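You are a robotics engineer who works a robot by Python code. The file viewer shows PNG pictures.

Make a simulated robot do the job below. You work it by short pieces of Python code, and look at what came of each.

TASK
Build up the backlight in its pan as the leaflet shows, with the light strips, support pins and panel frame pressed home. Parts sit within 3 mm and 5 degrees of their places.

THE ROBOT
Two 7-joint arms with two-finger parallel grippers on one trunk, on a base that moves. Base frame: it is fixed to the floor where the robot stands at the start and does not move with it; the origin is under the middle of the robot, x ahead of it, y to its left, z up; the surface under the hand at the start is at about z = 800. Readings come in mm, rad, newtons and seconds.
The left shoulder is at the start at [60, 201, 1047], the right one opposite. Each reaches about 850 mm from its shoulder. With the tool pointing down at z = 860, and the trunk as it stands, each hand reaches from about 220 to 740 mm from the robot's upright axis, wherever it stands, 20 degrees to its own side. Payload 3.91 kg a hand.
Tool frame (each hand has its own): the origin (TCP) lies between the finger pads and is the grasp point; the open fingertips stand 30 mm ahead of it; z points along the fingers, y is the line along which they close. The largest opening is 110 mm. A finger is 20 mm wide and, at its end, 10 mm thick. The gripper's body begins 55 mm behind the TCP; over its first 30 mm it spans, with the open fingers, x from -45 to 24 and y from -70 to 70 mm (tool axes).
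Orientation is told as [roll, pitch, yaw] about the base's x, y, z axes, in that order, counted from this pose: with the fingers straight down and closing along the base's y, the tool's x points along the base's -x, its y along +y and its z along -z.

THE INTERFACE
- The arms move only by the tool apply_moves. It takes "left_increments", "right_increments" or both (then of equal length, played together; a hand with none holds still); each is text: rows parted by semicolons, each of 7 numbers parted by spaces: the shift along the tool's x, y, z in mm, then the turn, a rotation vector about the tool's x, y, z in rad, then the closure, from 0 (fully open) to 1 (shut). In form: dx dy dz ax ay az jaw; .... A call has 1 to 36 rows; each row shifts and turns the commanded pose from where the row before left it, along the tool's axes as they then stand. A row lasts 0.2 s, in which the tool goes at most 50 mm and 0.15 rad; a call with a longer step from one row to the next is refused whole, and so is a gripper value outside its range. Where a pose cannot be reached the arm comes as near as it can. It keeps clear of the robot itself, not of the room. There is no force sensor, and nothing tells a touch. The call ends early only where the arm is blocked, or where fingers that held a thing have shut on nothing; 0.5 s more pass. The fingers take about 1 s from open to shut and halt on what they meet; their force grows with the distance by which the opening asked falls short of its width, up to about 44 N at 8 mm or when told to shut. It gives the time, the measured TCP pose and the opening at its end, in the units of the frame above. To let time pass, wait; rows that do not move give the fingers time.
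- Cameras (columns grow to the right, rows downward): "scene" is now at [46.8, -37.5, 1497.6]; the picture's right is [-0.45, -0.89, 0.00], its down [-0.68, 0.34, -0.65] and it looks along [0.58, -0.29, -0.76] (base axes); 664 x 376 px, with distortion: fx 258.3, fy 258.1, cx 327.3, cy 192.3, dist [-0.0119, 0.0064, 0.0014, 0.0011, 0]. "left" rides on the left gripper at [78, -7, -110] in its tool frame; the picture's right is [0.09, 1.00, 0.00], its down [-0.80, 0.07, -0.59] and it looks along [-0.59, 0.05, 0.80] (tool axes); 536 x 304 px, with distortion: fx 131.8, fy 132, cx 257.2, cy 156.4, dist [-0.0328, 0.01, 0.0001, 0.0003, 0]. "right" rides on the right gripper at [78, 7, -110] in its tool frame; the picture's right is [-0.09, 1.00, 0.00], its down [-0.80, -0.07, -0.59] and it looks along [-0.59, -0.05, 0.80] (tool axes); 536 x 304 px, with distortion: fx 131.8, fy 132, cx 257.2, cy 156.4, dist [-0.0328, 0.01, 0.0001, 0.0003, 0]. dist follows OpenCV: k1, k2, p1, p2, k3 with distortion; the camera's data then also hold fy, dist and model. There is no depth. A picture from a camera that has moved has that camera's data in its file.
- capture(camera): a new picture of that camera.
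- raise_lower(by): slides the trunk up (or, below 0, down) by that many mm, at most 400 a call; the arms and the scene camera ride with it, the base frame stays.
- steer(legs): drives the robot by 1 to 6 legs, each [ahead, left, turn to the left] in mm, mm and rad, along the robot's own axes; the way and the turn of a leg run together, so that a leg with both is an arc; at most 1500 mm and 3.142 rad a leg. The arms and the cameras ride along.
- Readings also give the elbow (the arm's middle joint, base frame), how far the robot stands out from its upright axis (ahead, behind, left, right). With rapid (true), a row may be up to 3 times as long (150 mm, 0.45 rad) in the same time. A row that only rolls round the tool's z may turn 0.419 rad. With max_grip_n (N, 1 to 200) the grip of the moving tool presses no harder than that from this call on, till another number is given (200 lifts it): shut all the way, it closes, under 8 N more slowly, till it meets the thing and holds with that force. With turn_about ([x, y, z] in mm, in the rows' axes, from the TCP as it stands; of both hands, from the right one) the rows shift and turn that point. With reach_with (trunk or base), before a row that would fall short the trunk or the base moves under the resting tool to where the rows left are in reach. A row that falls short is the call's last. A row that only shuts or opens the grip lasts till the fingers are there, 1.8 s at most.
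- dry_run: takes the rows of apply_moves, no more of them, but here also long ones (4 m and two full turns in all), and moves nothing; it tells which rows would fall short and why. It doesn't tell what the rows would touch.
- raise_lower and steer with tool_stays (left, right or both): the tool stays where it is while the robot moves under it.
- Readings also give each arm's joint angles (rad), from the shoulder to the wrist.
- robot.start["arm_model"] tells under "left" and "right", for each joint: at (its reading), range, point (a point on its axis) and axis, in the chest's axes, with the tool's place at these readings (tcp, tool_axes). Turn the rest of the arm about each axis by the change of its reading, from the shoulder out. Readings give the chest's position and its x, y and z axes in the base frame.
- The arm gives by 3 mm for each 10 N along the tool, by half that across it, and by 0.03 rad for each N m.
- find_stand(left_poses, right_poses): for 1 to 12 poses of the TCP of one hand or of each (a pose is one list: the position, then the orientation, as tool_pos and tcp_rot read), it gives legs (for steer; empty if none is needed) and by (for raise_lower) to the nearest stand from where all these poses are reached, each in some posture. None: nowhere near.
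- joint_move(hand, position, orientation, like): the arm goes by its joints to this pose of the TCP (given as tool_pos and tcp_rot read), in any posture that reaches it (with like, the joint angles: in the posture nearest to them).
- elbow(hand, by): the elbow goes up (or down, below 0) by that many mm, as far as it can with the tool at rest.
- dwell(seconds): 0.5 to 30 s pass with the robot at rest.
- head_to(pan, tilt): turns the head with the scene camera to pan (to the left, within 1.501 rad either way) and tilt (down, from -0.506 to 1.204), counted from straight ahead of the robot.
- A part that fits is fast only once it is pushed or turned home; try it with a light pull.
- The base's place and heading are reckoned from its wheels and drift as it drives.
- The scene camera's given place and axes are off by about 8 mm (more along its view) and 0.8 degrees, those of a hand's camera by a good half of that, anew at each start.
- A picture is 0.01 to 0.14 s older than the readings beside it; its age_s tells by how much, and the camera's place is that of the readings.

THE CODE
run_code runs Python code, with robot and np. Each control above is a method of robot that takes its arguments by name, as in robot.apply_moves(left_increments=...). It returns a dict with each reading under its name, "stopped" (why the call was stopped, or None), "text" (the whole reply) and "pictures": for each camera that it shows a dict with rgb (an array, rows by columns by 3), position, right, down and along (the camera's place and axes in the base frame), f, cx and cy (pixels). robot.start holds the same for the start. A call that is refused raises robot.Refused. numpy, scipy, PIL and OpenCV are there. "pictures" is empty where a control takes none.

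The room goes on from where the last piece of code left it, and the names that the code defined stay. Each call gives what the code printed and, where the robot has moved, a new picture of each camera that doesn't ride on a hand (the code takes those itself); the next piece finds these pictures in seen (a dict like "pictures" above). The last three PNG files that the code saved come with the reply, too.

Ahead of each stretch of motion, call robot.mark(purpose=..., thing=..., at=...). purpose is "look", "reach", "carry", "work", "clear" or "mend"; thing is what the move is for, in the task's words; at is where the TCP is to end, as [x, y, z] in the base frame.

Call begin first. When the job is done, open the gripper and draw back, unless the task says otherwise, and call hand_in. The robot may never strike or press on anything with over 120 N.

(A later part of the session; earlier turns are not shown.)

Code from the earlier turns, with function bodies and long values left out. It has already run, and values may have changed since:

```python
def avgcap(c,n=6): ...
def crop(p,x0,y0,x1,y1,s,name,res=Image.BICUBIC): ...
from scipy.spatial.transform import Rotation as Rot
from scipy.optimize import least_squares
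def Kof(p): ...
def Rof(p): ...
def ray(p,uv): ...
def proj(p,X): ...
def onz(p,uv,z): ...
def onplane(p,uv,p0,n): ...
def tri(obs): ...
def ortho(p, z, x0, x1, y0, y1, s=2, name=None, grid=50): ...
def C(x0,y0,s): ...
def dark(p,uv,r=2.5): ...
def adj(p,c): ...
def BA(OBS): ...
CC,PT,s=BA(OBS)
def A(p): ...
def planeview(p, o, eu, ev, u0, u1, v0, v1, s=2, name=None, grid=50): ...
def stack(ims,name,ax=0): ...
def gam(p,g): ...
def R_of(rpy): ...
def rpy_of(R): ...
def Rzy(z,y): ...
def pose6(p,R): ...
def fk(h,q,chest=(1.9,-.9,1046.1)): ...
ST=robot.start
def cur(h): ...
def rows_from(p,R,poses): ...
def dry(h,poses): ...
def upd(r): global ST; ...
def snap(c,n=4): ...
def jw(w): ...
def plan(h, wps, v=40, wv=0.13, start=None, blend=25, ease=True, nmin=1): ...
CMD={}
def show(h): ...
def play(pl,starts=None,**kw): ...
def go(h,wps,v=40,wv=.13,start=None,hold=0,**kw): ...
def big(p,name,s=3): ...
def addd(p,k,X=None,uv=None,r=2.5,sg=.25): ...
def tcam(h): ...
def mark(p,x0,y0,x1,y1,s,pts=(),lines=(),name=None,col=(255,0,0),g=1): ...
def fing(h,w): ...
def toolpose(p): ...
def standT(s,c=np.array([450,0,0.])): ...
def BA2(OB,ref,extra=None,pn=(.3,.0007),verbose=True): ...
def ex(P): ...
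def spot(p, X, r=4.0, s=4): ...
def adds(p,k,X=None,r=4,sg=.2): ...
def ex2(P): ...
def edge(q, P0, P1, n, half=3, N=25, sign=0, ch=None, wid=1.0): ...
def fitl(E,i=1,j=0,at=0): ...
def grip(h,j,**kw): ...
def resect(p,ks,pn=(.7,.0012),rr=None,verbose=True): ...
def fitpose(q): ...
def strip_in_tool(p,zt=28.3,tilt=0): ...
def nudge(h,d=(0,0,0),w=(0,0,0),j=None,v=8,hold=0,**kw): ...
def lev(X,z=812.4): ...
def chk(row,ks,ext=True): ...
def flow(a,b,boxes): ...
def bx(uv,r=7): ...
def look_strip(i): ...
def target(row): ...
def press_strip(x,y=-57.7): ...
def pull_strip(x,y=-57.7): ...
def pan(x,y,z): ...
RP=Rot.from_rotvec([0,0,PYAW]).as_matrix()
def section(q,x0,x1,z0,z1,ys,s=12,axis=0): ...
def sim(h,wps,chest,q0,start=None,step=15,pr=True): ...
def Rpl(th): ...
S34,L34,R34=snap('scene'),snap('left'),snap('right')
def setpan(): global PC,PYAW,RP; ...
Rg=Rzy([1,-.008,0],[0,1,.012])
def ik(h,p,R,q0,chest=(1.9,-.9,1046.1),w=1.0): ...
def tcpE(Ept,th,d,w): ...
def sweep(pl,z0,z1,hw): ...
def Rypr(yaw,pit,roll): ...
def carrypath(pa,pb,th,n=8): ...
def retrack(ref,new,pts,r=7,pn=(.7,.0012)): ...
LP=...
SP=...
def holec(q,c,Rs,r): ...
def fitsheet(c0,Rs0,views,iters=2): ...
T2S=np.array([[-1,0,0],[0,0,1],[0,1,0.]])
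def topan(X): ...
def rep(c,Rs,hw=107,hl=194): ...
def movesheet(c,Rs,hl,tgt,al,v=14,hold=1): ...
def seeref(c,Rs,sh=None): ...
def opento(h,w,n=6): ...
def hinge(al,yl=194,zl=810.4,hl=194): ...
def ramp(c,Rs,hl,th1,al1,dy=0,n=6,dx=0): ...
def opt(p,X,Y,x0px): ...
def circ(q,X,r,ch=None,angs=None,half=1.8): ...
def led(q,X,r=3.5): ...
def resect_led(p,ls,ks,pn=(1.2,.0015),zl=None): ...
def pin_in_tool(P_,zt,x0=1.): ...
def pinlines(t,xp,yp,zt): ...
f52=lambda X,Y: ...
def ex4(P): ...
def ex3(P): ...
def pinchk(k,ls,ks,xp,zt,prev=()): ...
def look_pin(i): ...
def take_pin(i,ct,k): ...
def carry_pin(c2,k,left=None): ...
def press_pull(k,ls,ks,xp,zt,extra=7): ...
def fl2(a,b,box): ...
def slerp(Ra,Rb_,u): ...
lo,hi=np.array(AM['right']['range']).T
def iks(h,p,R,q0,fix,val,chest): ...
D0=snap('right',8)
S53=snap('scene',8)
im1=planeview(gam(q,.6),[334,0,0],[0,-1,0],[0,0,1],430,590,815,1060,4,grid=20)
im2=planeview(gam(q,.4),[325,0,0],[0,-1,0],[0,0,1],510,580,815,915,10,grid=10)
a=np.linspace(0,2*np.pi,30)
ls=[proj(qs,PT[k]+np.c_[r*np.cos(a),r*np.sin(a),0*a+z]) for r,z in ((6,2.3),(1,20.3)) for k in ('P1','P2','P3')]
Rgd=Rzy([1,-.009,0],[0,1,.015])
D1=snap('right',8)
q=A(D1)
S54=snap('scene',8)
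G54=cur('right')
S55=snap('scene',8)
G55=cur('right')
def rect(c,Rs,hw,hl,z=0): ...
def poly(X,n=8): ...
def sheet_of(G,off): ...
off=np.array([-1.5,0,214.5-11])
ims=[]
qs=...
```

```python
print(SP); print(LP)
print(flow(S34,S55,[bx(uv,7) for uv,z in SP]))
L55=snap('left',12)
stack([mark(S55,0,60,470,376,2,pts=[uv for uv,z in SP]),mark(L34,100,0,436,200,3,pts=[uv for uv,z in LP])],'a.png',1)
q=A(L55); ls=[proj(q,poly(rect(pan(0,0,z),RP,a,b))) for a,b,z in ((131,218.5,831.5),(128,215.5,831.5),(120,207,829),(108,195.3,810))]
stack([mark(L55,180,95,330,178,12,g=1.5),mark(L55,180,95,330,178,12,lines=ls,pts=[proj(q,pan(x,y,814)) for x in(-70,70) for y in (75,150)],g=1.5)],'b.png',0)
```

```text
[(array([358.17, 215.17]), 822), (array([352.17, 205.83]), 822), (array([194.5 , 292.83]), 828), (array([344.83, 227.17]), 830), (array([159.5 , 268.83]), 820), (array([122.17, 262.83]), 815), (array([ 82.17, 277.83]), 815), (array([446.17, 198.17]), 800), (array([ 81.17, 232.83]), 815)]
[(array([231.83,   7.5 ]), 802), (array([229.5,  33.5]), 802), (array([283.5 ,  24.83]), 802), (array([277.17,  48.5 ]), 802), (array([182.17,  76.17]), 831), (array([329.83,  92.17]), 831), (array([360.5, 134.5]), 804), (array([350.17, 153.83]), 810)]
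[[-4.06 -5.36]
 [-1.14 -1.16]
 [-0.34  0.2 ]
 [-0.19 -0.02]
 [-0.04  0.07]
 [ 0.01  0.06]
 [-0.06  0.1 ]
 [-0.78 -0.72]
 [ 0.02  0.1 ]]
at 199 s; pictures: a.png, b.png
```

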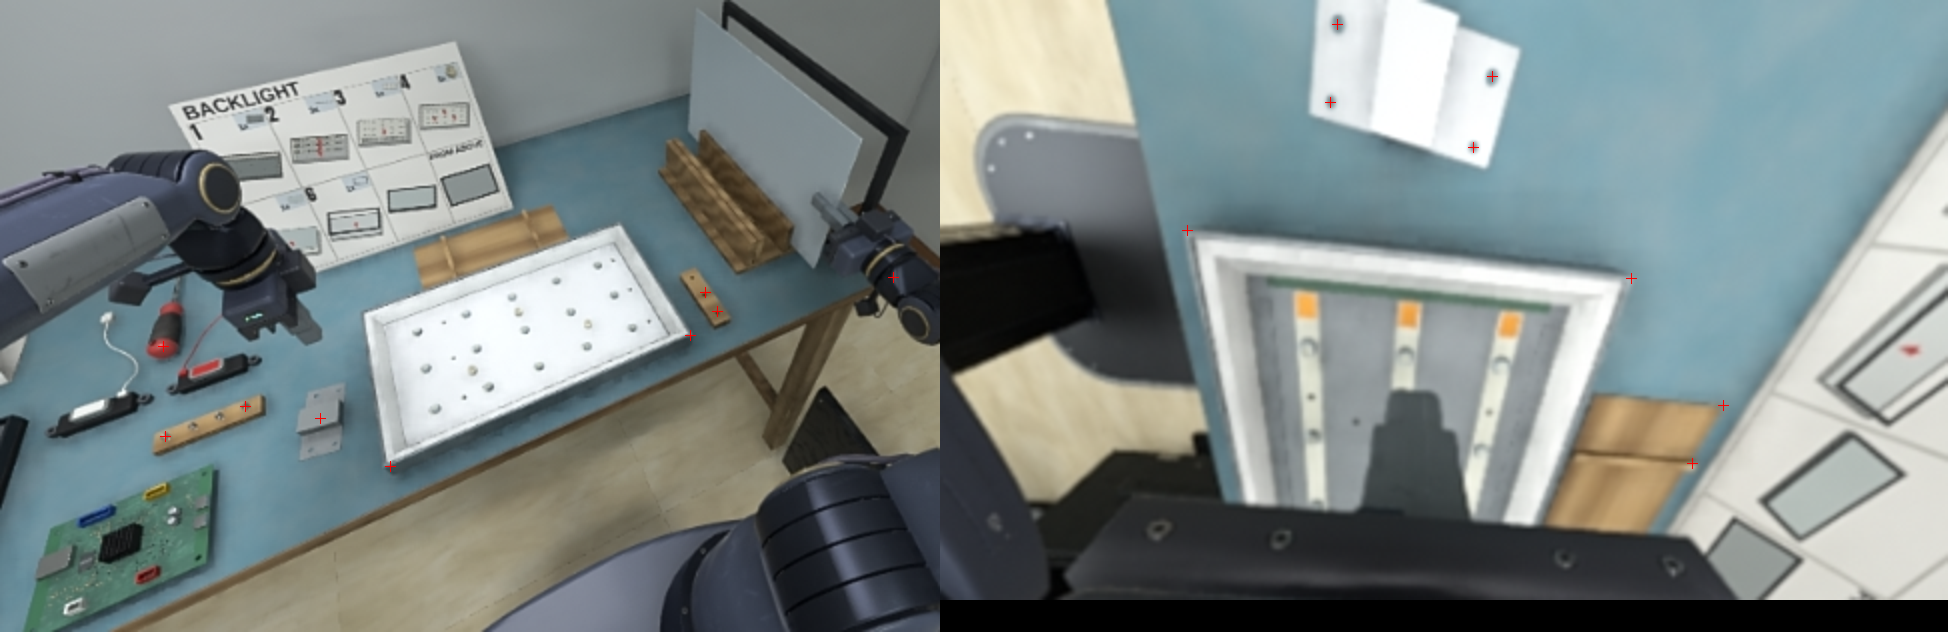

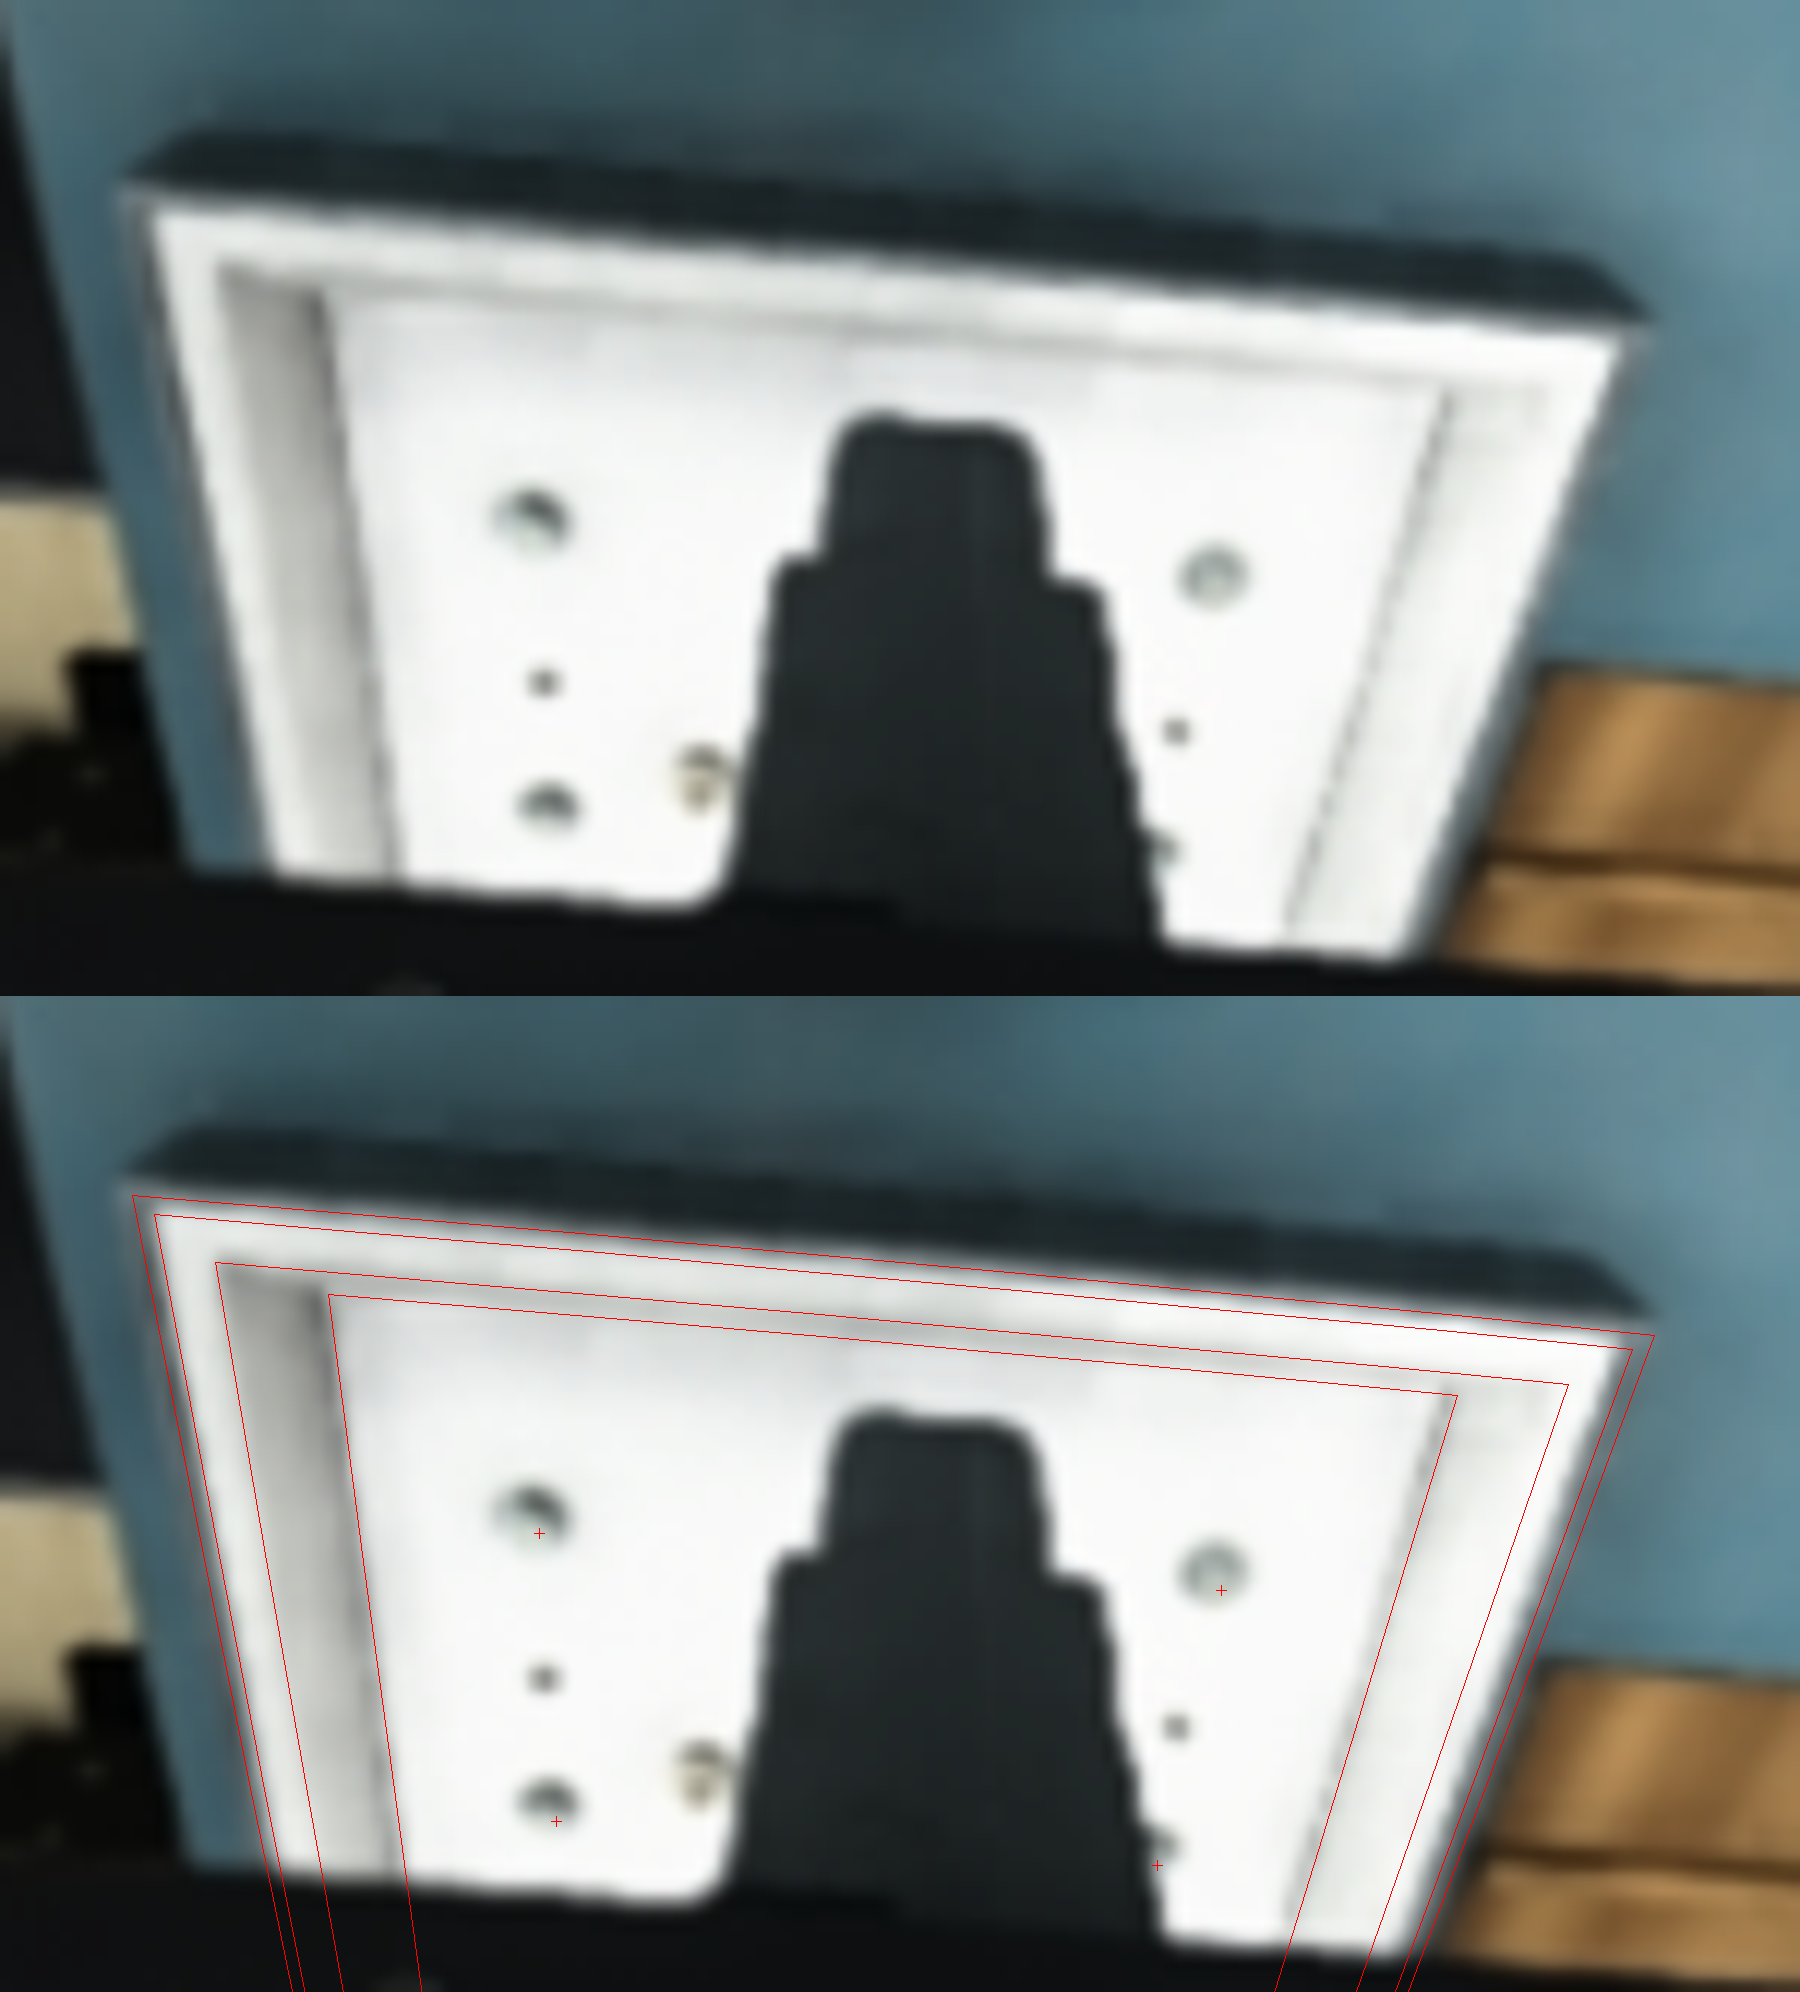

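```python
from scipy.ndimage import map_coordinates as mc, gaussian_filter as gf
def patchfit(ref,new,pts,r=14,q0=None,pn=(2,.004)):
    qr=ref['fit']; q0=q0 or A(new); t=np.arange(-r,r+.1,1.5); U,V=np.meshgrid(t,t); D=np.c_[U.ravel(),V.ravel(),0*U.ravel()]
    ga=gf(ref['rgb'].astype(float).mean(2),.5); gb=new['rgb'].astype(float).mean(2); Xs=[];UV=[]
    for uv,z in pts:
        X=onz(qr,uv,z); a=proj(qr,X+D); T=mc(ga,[a[:,1],a[:,0]],order=3,mode='nearest'); b=proj(q0,X+D)
        s=least_squares(lambda x:mc(gb,[b[:,1]+x[1],b[:,0]+x[0]],order=3,mode='nearest')*x[2]+x[3]-T,[0,0,1,0],x_scale=[1,1,.1,10])
        Xs.append(X); UV.append(proj(q0,X)+s.x[:2])
    return np.array(Xs),np.array(UV)
Xs,UV=patchfit(L34,L55,LP,r=11)
for uv,k in (((180+544/12-.5,95+683/12-.5),'A3'),((180+1176/12-.5,95+731/12-.5),'A1')):
    Xs=np.vstack([Xs,PT[k]+[0,1.2,1]]); UV=np.vstack([UV,uv])
def f(x): return np.r_[((proj(A(adj(L55,x)),Xs)-UV)/.15).ravel(),x[:3]/2,x[3:]/.004]
s=least_squares(f,np.zeros(6),x_scale=[1,1,1,.002,.002,.002],loss='cauchy',f_scale=2); print(s.x*[1,1,1,1e3,1e3,1e3],s.fun[:-6].round(1))
q=A(adj(L55,s.x)); q.pop('fit',None); L55['fit']=q
LP2=[(UV[i],Xs[i][2]) for i in (0,1,2,3,6,7)]+[(np.array([350,16.]),806),(np.array([299.5,17.]),812)]
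SP2=[SP[i] for i in (4,5,6,8)]+[(np.array(u,float),z) for u,z in (((352,199),811),((359,216),811),((370,194),811),((331,147),811),((78,306),815),((228,82),1000),((254,163),802))]
qs=retrack(S34,S55,[SP[i] for i in (2,3,4,5,6,8)])
ls=lambda q:[proj(q,poly(rect(pan(0,0,z),RP,a,b))) for a,b,z in ((131,218.5,831.5),(120,207,829))]
stack([mark(L55,180,95,330,150,12,lines=ls(q),g=1),mark(S55,175,165,350,300,10,lines=ls(qs))],'b.png',0)
pa=np.array([345,-451,1030.]); th=.30
Ept=pan(0,208-429*np.cos(th),829+429*np.sin(th)+22); pb=tcpE(Ept,th,41,2); print(pb)
print(sweep(carrypath(pa,pb,th,24),-11,418,128))
```

```text
[ 0.1   0.88  0.34 -0.85  5.7   2.43] [ 0.  -0.6 -0.5  0.3  0.4 -0.4  0.5  0.9  0.6  1.  -1.2 -0.6 -0.1  0.8  0.9  0.1 -0.8 -0.7 -0.1 -0.4]
retrack [ 1.03 -0.14 -0.02  0.04 -0.66  0.34] 1.5
[ 446.99 -212.69  975.48]
{'rack': 24, 'dif': 38, 'table': 20, 'leaf': 80, 'left': 41}
at 199 s; pictures: none, as the robot has not moved
```

```python
robot.mark(purpose='carry',thing='diffuser plate',at=[447,-210,955])
p0=CMD['right'][0]
W=[(np.array([345,-480.5,1016.]),Rgd,1,14),(np.array([345,-474,1029.]),Rgd,1,16),(pa,Rg,1,22)]+[(p,R,j,34) for p,R,j in carrypath(pa,pb,th)]
r=go('right',W,start=CMD['right'],wv=.11,hold=1)
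print(ST['right_joint angles'])
S56=snap('scene',10); L56=snap('left',10); G56=cur('right')
qs=retrack(S55,S56,SP2); ql=retrack(L55,L56,LP2)
c,Rs=sheet_of(G56,off); rep(c,Rs,127,214.5)
ls=lambda q:[proj(q,poly(rect(c,Rs,127,214.5,1)))]
mark(L56,180,95,330,178,12,lines=ls(ql),name='a.png'); mark(S56,170,130,400,310,7,lines=ls(qs),name='b.png')
```

```text
right pos [ 443.5 -215.1  976.8] rpy [1.28, 0.003, -0.032] w 1.6 elbow [147.9, -432.1, 1159.9] chest [-82.0, 36.4, 1047.0] t 205.7 | err [-3.49 -2.41  1.32] [  9.27   2.8  -21.71]
[-2.26, -0.948, -2.368, 1.283, -2.845, -1.356, 2.782]
retrack [-1.19 -0.17  0.61 -0.41  0.82 -0.46] 51.5
retrack [ 0.06 -0.04 -0.25  0.08  0.08 -0.03] 0.4
LN [-120.6   209.6   857.33] LF [133.33 204.09 856.57] RN [-129.15 -201.3   980.33] RF [ 124.79 -206.81  979.57] zxy [ -20.8  -290.79    3.13]
at 206 s; pictures: scene, a.png, b.png
```

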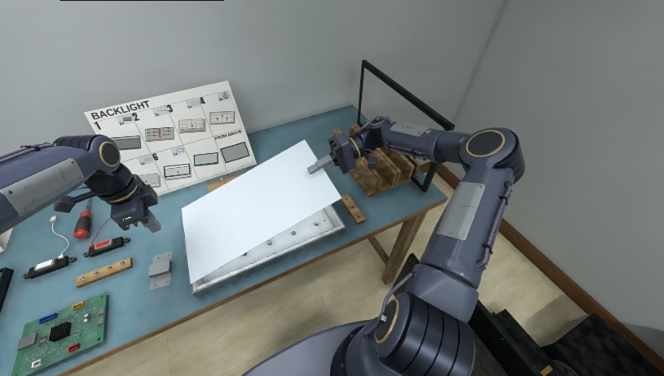

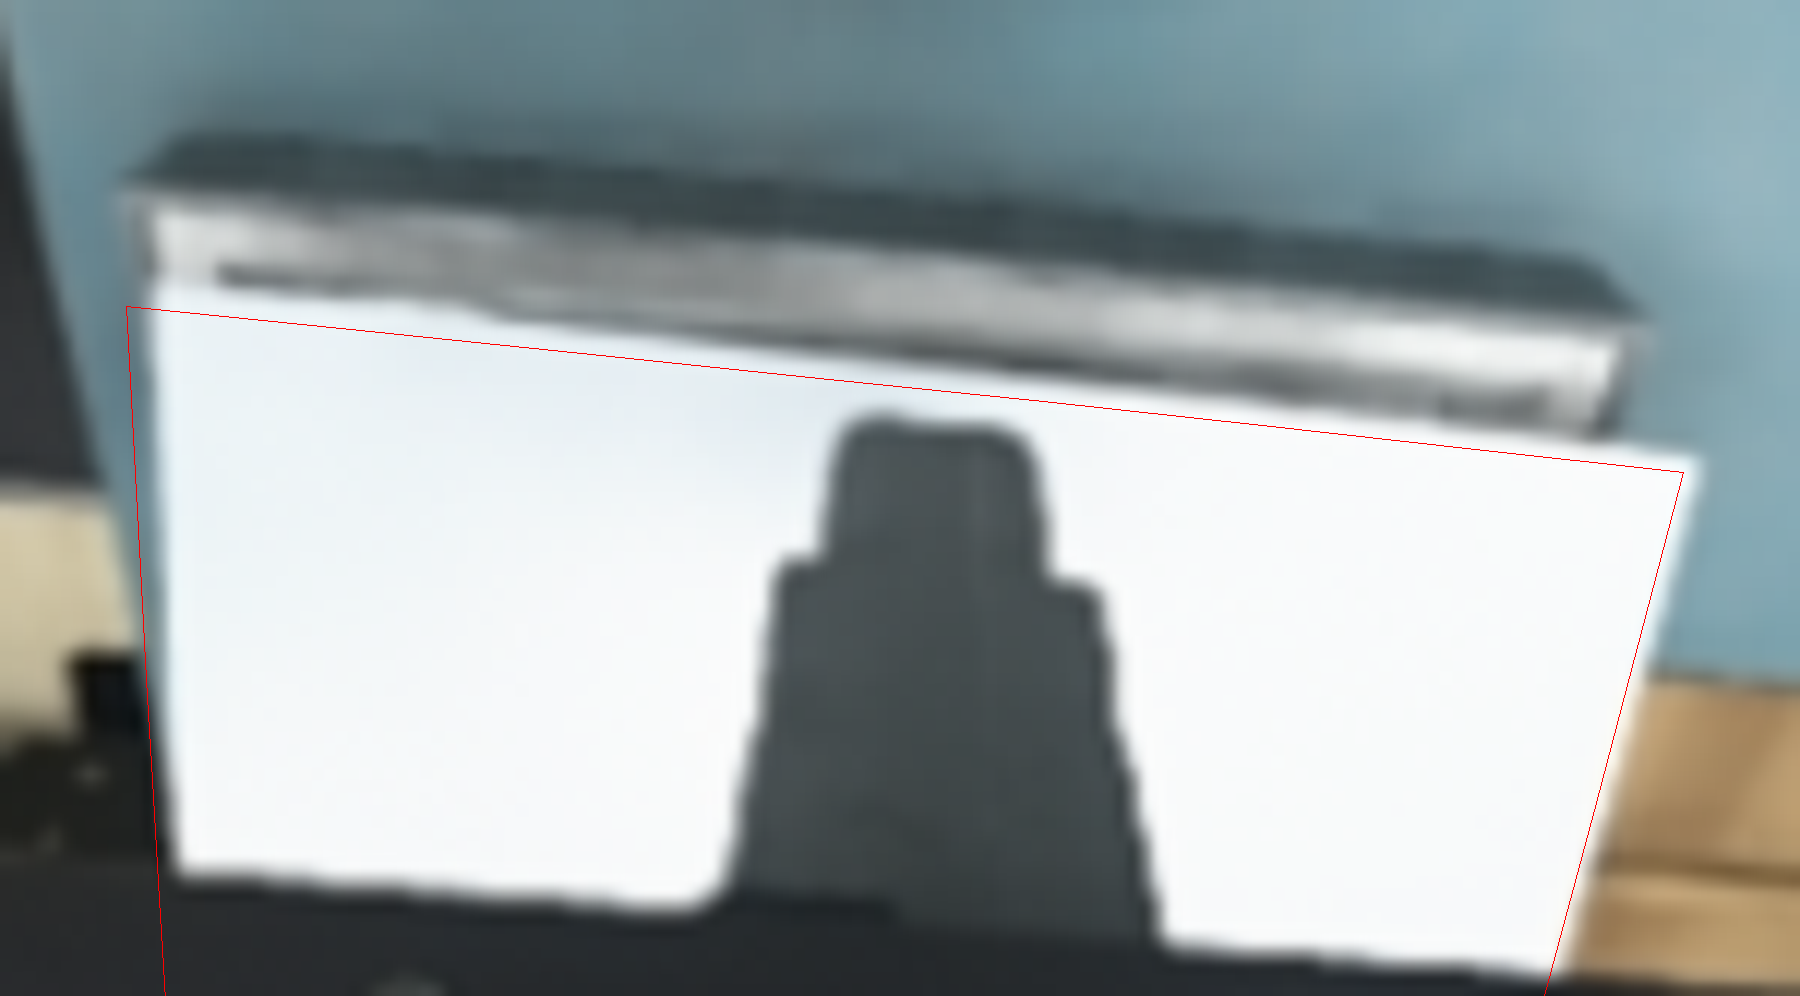

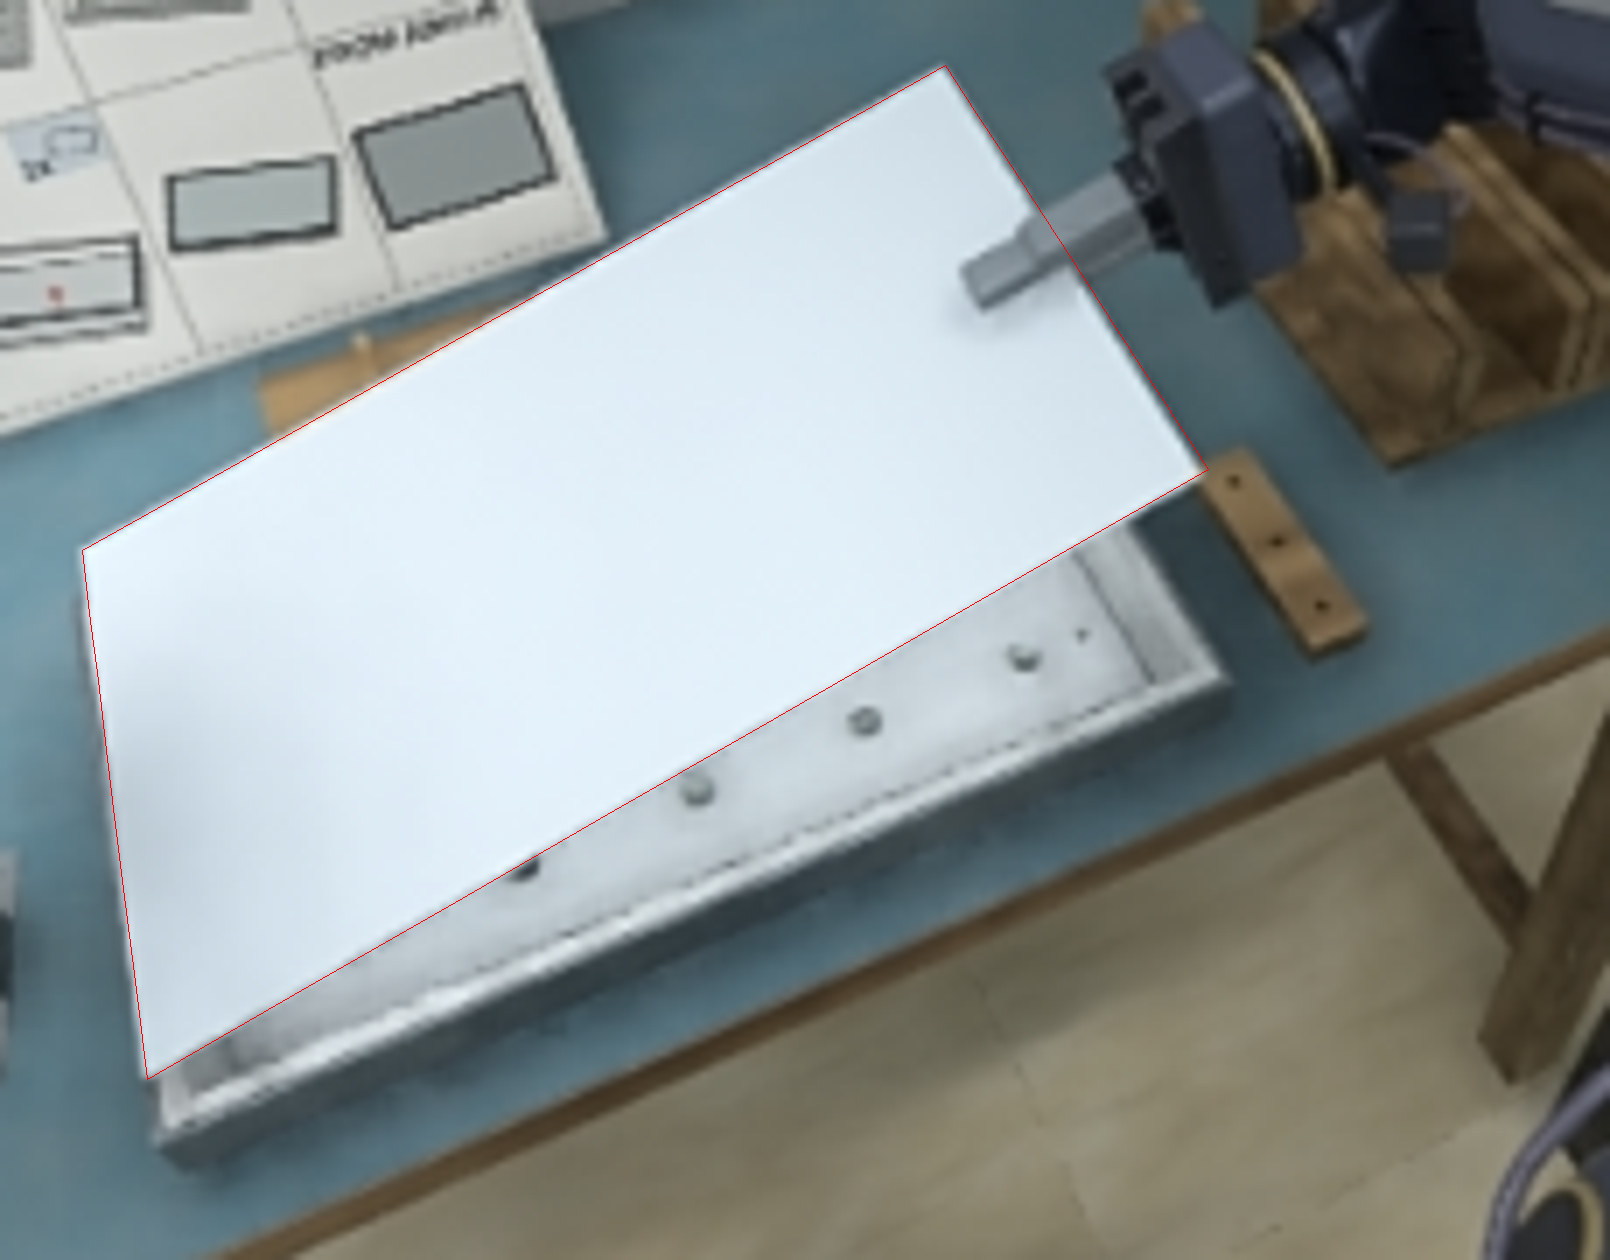

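```python
from scipy.optimize import minimize
def best_margin(p,R,q0,chest):
    q,e=ik('right',p,R,q0,chest,w=1)
    def con(x):
        a,b,_=fk('right',x[:7],chest); return np.r_[(a-p)/300,Rot.from_matrix(b@R.T).as_rotvec()]
    s=minimize(lambda x:-x[7],np.r_[q,0],constraints=[dict(type='eq',fun=con),dict(type='ineq',fun=lambda x:np.r_[x[:7]-lo-x[7],hi-x[:7]-x[7]])],method='SLSQP')
    return s.x[:7],round(s.x[7],3)
qn=np.array(ST['right_joint angles']); ch=np.array(ST['chest position'])
print(ST['trunk travel left (down, up)'],ST['stands out'])
for th_ in (.2,.25,.3,.36,.42):
    pb_=tcpE(pan(0,214.5-429*np.cos(th_),829+429*np.sin(th_)),th_,41,2)
    print(th_,pb_,best_margin(pb_,Rpl(th_),qn,ch),[best_margin(pb_,Rpl(th_),qn,ch+d)[1] for d in ([0,0,80],[0,0,-80],[40,0,0],[0,-40,0])])
for th_ in (.6,1.0):
    pb_=tcpE(pan(0,-212,880),th_,41,80); print(th_,pb_,best_margin(pb_,Rpl(th_),qn,ch))
print(flow(S55,S56,[bx(uv,7) for uv,z in SP2]))
```

```text
[-491.0, 99.0] [593.0, 287.0, 362.0, 543.0]
0.2 [ 446.95 -216.62  913.02] (array([-2.25, -1.14, -2.41,  1.18, -2.86, -1.41,  2.67]), np.float64(-0.001)) [np.float64(-0.023), np.float64(0.017), np.float64(0.06), np.float64(-0.017)]
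0.25 [ 447.   -211.91  933.38] (array([-2.26, -1.07, -2.39,  1.22, -2.87, -1.38,  2.72]), np.float64(-0.011)) [np.float64(-0.031), np.float64(0.003), np.float64(0.052), np.float64(-0.029)]
0.3 [ 447.06 -206.19  953.48] (array([-2.28, -1.01, -2.38,  1.26, -2.89, -1.35,  2.76]), np.float64(-0.024)) [np.float64(-0.041), np.float64(-0.014), np.float64(0.041), np.float64(-0.044)]
0.36 [ 447.14 -198.01  977.19] (array([-2.3 , -0.94, -2.36,  1.29, -2.91, -1.32,  2.82]), np.float64(-0.044)) [np.float64(-0.058), np.float64(-0.039), np.float64(0.024), np.float64(-0.067)]
0.42 [ 447.24 -188.42 1000.36] (array([-2.32, -0.88, -2.34,  1.31, -2.93, -1.3 ,  2.89]), np.float64(-0.069)) [np.float64(-0.079), np.float64(-0.07), np.float64(0.002), np.float64(-0.096)]
0.6 [ 447.1  -201.99  906.8 ] (array([-2.4 , -0.93, -2.55,  1.33, -3.01, -1.18,  2.77]), np.float64(-0.144))
1.0 [ 447.18 -194.05  892.36] (array([-2.62, -0.8 , -2.73,  1.43, -3.23, -1.  ,  2.99]), np.float64(-0.369))
[[ 0.05 -0.05]
 [-0.16  0.03]
 [-0.13 -0.08]
 [-0.29 -0.09]
 [ 0.24  0.03]
 [ 0.23  0.08]
 [ 0.11 -0.24]
 [-0.48  6.08]
 [-0.16  0.03]
 [ 0.16 -0.26]
 [-0.68 -2.12]]
at 206 s; pictures: none, as the robot has not moved
```

```python
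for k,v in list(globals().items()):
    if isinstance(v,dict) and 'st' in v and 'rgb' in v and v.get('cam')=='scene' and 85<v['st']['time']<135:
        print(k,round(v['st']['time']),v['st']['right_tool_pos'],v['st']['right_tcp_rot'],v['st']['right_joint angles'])
poses=[(tcpE(pan(0,214.5-429*np.cos(t_),829+429*np.sin(t_)),t_,41,2),Rpl(t_)) for t_ in (.25,)]+[(tcpE(pan(0,-212,880),t_,41,80),Rpl(t_)) for t_ in (.6,1.0)]+[(tcpE(pan(0,-216,838),1.,0,80),Rpl(1.))]
for dx,dy,hd in ((80,0,0),(140,0,0),(80,60,0),(140,60,0),(0,0,.3),(80,0,.3),(0,0,-.3),(80,0,-.3),(80,0,-.15),(200,0,0)):
    Rz=Rot.from_rotvec([0,0,-hd]).as_matrix(); c_=ch+[dx,dy,0]
    print(dx,dy,hd,[float(best_margin(c_+Rz@(p-c_),Rz@R,qn,c_)[1]) for p,R in poses],best_margin(c_+Rz@(poses[2][0]-c_),Rz@poses[2][1],qn,c_)[0])
r=dry('right',[(p,R,1) for p,R in poses])
```

```text
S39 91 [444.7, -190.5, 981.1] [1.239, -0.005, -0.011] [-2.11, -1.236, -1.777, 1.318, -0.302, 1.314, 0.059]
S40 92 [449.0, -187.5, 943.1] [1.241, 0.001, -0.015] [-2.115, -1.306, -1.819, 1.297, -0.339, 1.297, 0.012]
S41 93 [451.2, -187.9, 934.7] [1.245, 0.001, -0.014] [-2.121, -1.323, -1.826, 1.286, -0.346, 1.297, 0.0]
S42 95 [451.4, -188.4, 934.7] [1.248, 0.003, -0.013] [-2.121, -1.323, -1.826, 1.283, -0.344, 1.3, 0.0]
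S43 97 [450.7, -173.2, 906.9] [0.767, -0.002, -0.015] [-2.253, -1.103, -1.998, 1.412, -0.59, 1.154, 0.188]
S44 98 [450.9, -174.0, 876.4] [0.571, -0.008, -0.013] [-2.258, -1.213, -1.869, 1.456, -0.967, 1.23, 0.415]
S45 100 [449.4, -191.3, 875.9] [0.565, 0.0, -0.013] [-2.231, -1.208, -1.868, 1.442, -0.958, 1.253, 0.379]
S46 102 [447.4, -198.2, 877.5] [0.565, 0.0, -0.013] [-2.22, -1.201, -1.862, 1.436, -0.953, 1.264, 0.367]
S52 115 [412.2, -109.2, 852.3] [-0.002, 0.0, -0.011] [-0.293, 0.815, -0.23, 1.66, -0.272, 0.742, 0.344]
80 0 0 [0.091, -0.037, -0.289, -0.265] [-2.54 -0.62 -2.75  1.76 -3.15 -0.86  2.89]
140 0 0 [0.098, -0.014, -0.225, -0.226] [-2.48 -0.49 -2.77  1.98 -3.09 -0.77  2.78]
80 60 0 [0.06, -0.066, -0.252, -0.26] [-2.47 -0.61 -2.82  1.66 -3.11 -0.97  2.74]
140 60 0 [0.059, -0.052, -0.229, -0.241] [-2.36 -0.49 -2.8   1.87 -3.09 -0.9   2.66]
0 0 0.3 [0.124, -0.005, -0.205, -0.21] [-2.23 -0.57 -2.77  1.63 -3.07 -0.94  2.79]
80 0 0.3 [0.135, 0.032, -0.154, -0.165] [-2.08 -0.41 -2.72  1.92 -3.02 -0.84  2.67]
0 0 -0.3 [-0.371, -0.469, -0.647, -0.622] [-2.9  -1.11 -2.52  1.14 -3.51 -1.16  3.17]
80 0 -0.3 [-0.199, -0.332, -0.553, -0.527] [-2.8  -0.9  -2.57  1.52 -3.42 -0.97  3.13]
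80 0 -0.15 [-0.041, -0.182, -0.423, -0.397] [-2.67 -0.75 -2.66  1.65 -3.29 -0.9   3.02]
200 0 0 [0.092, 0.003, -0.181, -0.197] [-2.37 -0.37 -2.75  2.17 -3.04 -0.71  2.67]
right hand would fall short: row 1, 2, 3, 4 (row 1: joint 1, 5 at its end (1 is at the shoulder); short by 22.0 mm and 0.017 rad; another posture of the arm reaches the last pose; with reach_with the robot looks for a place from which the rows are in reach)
at 206 s; pictures: scene
```

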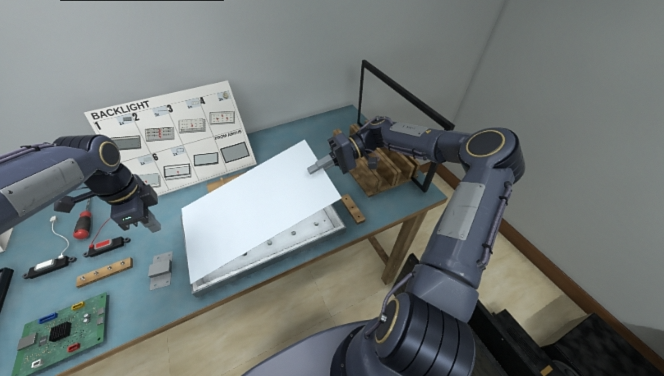

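```python
SP2=[SP2[i] for i in (0,1,2,3,4,5,6,8,9)]
robot.mark(purpose='carry',thing='diffuser plate',at=[447,-212,935])
r=upd(robot.steer(legs=[[85,0,0]],tool_stays='both')); print(r['text'])
CMD['right']=cur('right'); CMD['left']=cur('left')
```

```text
time: 208.1
left_tool_pos: [457.4, 215.7, 984.2]
left_tcp_rot: [-0.002, 0.0, -1.582]
left_width: 0.3
left_joint angles: [-0.014, 0.436, 0.202, 1.756, -0.489, 1.086, -1.112]
left_elbow: [207.5, 338.8, 1334.2]
right_tool_pos: [446.8, -214.2, 976.5]
right_tcp_rot: [1.277, 0.004, -0.03]
right_width: 1.6
right_joint angles: [-2.051, -0.798, -2.32, 1.62, -2.813, -1.276, 2.665]
right_elbow: [173.1, -448.2, 1198.0]
trunk travel left (down, up): [-491.0, 99.0]
robot x, y, heading: [4.2, 37.1, -0.006]
stands out: [508.0, 287.0, 374.0, 556.0]
chest position: [5.2, 36.0, 1046.9]
chest axes: [[1.0, -0.0065, -0.0018], [0.0065, 1.0, 0.0007], [0.0018, -0.0007, 1.0]]
head pan, tilt: [-0.464, 0.867]
at 208 s; pictures: scene
```

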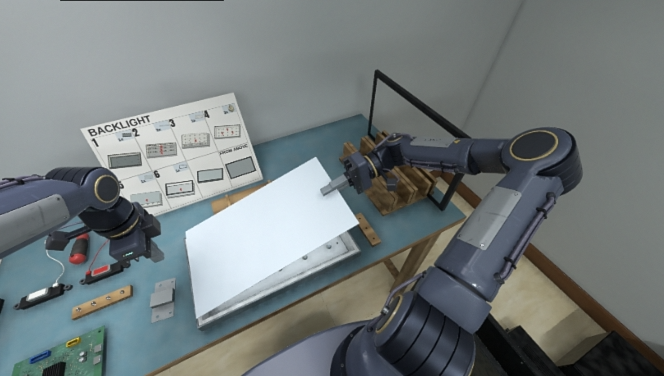

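```python
S57=snap('scene',10); L57=snap('left',10); G57=cur('right')
def refit(ref,new,pts,r=14,pn=(3,.005),q0=None,sig=.15):
    q0=q0 or A(new)
    for it in range(2):
        Xs,UV=patchfit(ref,new,pts,r=r,q0=q0)
        def f(x): return np.r_[((proj(A(adj(new,x)),Xs)-UV)/sig).ravel(),x[:3]/pn[0],x[3:]/pn[1]]
        s=least_squares(f,np.zeros(6),x_scale=[1,1,1,.002,.002,.002],loss='cauchy',f_scale=2); q0=A(adj(new,s.x)); q0.pop('fit',None)
    print('refit',s.x*[1,1,1,1e3,1e3,1e3],s.fun[:-6].round(1)); new['fit']=q0; return q0,[(u,X[2]) for u,X in zip(UV,Xs)]
SPx=[(np.array(u,float),z) for u,z in (((160,283),802),((163,257),802),((122.2,262.8),813),((82.2,277.8),813),((359,216),811),((370,194),808),((78,306),812),((194.5,292.8),829),((344.8,227.2),830),((446.2,198.2),800),((106,295),806),((254,163),802),((69,259),803),((53,219),803))]
qs,SP3=refit(S55,S57,SPx,r=16)
ql,LP3=refit(L55,L57,LP2,r=12)
print('left tool fit',fitpose(ql)[0],cur('left')[0])
def fitrect(c,Rs,hw,hl,views,z=1,free=False,half=5,pr=(6,.015),verbose=True):
    # views: list of (q,{side:(u0,u1)},sign,sigma); sides N,F,L,R
    x=np.zeros(8+len(views))
    for it in range(3):
        c1=c+x[:3]; R1=Rot.from_rotvec(x[3:6]).as_matrix()@Rs; obs=[]
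        for vi,(q,sides,sg,sig) in enumerate(views):
            for k,(u0,u1) in sides:
                n={'N':[-1,0,0],'F':[1,0,0],'L':[0,1,0],'R':[0,-1,0]}[k]; n=np.array(n,float); e=np.array([abs(n[1]),abs(n[0]),0]); m=n*[hw+x[6],hl+x[7],0]+[0,0,z]
                E=edge(q,c1+R1@(m+e*u0),c1+R1@(m+e*u1),R1@n,half=half+(3 if it==0 else 0),N=max(3,int(abs(u1-u0)/10)),sign=sg,wid=2.5)
                for P_ in E: d=P_-q['position']; obs.append((vi,n,q['position'],d/np.linalg.norm(d),sig))
        def f(y):
            c2_=c+y[:3]; R2=Rot.from_rotvec(y[3:6]).as_matrix()@Rs; out=[]
            for vi,n,o,d,sig in obs:
                o2=R2.T@(o-c2_); d2=R2.T@d; X=o2+d2*(z-o2[2])/d2[2]
                out.append((X@n-np.abs(n)@[hw+y[6],hl+y[7],0]-y[8+vi])/sig)
            return np.r_[out,y[:3]/pr[0],y[3:6]/pr[1],y[6:8]/(2 if free else .02),y[8:]/.5]
        s=least_squares(f,x,x_scale=np.r_[1,1,1,.003,.003,.003,np.ones(len(x)-6)],loss='cauchy',f_scale=2); x=s.x
    c1=c+x[:3]; R1=Rot.from_rotvec(x[3:6]).as_matrix()@Rs
    if verbose: print('fit',x*np.r_[1,1,1,1e3,1e3,1e3,np.ones(len(x)-6)],'med',np.median(np.abs(s.fun)).round(2)); rep(c1,R1,hw,hl)
    return c1,R1
c,Rs=sheet_of(G57,off); rep(c,Rs,127,214.5)
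V=lambda qs,ql:[(qs,[('N',(-205,205)),('F',(-205,-20)),('F',(90,205)),('R',(-120,-25)),('R',(25,120)),('L',(-120,120))],-1,.5),(ql,[('L',(-120,120)),('N',(110,205)),('F',(110,205))],-1,.4)]
c1,R1=fitrect(c,Rs,127,214.5,V(qs,ql),free=True)
c1,R1=fitrect(c,Rs,127,214.5,V(qs,ql))
c6,R6=fitrect(*sheet_of(G56,off),127,214.5,V(retrack(S55,S56,SP2),L56['fit']),free=True)
ls=lambda q:[proj(q,poly(rect(c1,R1,127,214.5,1))),proj(q,poly(rect(pan(0,0,831.5),RP,131,218.5)))]
mark(L57,180,95,330,178,12,lines=ls(ql),name='a.png'); mark(S57,170,145,400,340,7,lines=ls(qs),name='b.png')
```

```text
refit [-1.1  -0.92  0.35 -0.71  0.71 -1.41] [  0.8   1.5  -2.3   1.6  -0.5  -0.9   0.5   0.8  -0.7  -1.1  -1.1  -0.2  -0.3  -1.8  -0.1   0.3   0.8   0.1   8.5  32.7   0.9  -1.2   0.9   0.5  -0.9   0.5
  26.6 -13. ]
refit [-1.15  1.04 -0.06  1.42  3.24  0.69] [ 0.   0.4  0.8 -0.  -0.4  0.1 -0.1 -0.2 -0.4 -0.6 -0.1  0.9  0.4 -0.4 -0.3  0.1]
left tool fit [456.67 214.27 984.08] [457.4 215.7 984.2]
LN [-118.25  209.94  855.96] LF [135.7  204.94 854.94] RN [-125.84 -200.6   980.19] RF [ 128.11 -205.61  979.17] zxy [ -18.49 -293.79    4.18]
fit [-0.61  1.09 -1.43 -4.08 -1.05 -0.27 -0.18  0.69 -0.14  0.18] med 0.44
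LN [-118.75  210.81  853.55] LF [135.2  205.73 852.83] RN [-126.58 -199.23  979.44] RF [ 127.37 -204.31  978.72] zxy [ -19.11 -297.84    2.96]
fit [ 0.1   1.04 -2.14 -4.19  7.32 -2.66 -0.01  0.01  0.67  0.52] med 0.5
LN [-118.06  211.05  853.82] LF [135.86 205.36 850.98] RN [-125.83 -198.95  979.86] RF [ 128.09 -204.63  977.02] zxy [ -18.95 -298.19   11.7 ]
retrack [-1.1  -0.13  0.75 -0.32  0.6  -0.53] 1.8
fit [ 2.01  1.88 -2.06 -4.62 -5.32 -4.23  0.16  0.72 -0.14  0.2 ] med 0.48
LN [-117.4   211.74  853.67] LF [136.52 205.16 854.3 ] RN [-128.35 -198.55  978.49] RF [ 125.57 -205.14  979.12] zxy [ -26.68 -295.23   -2.59]
at 208 s; pictures: a.png, b.png
```

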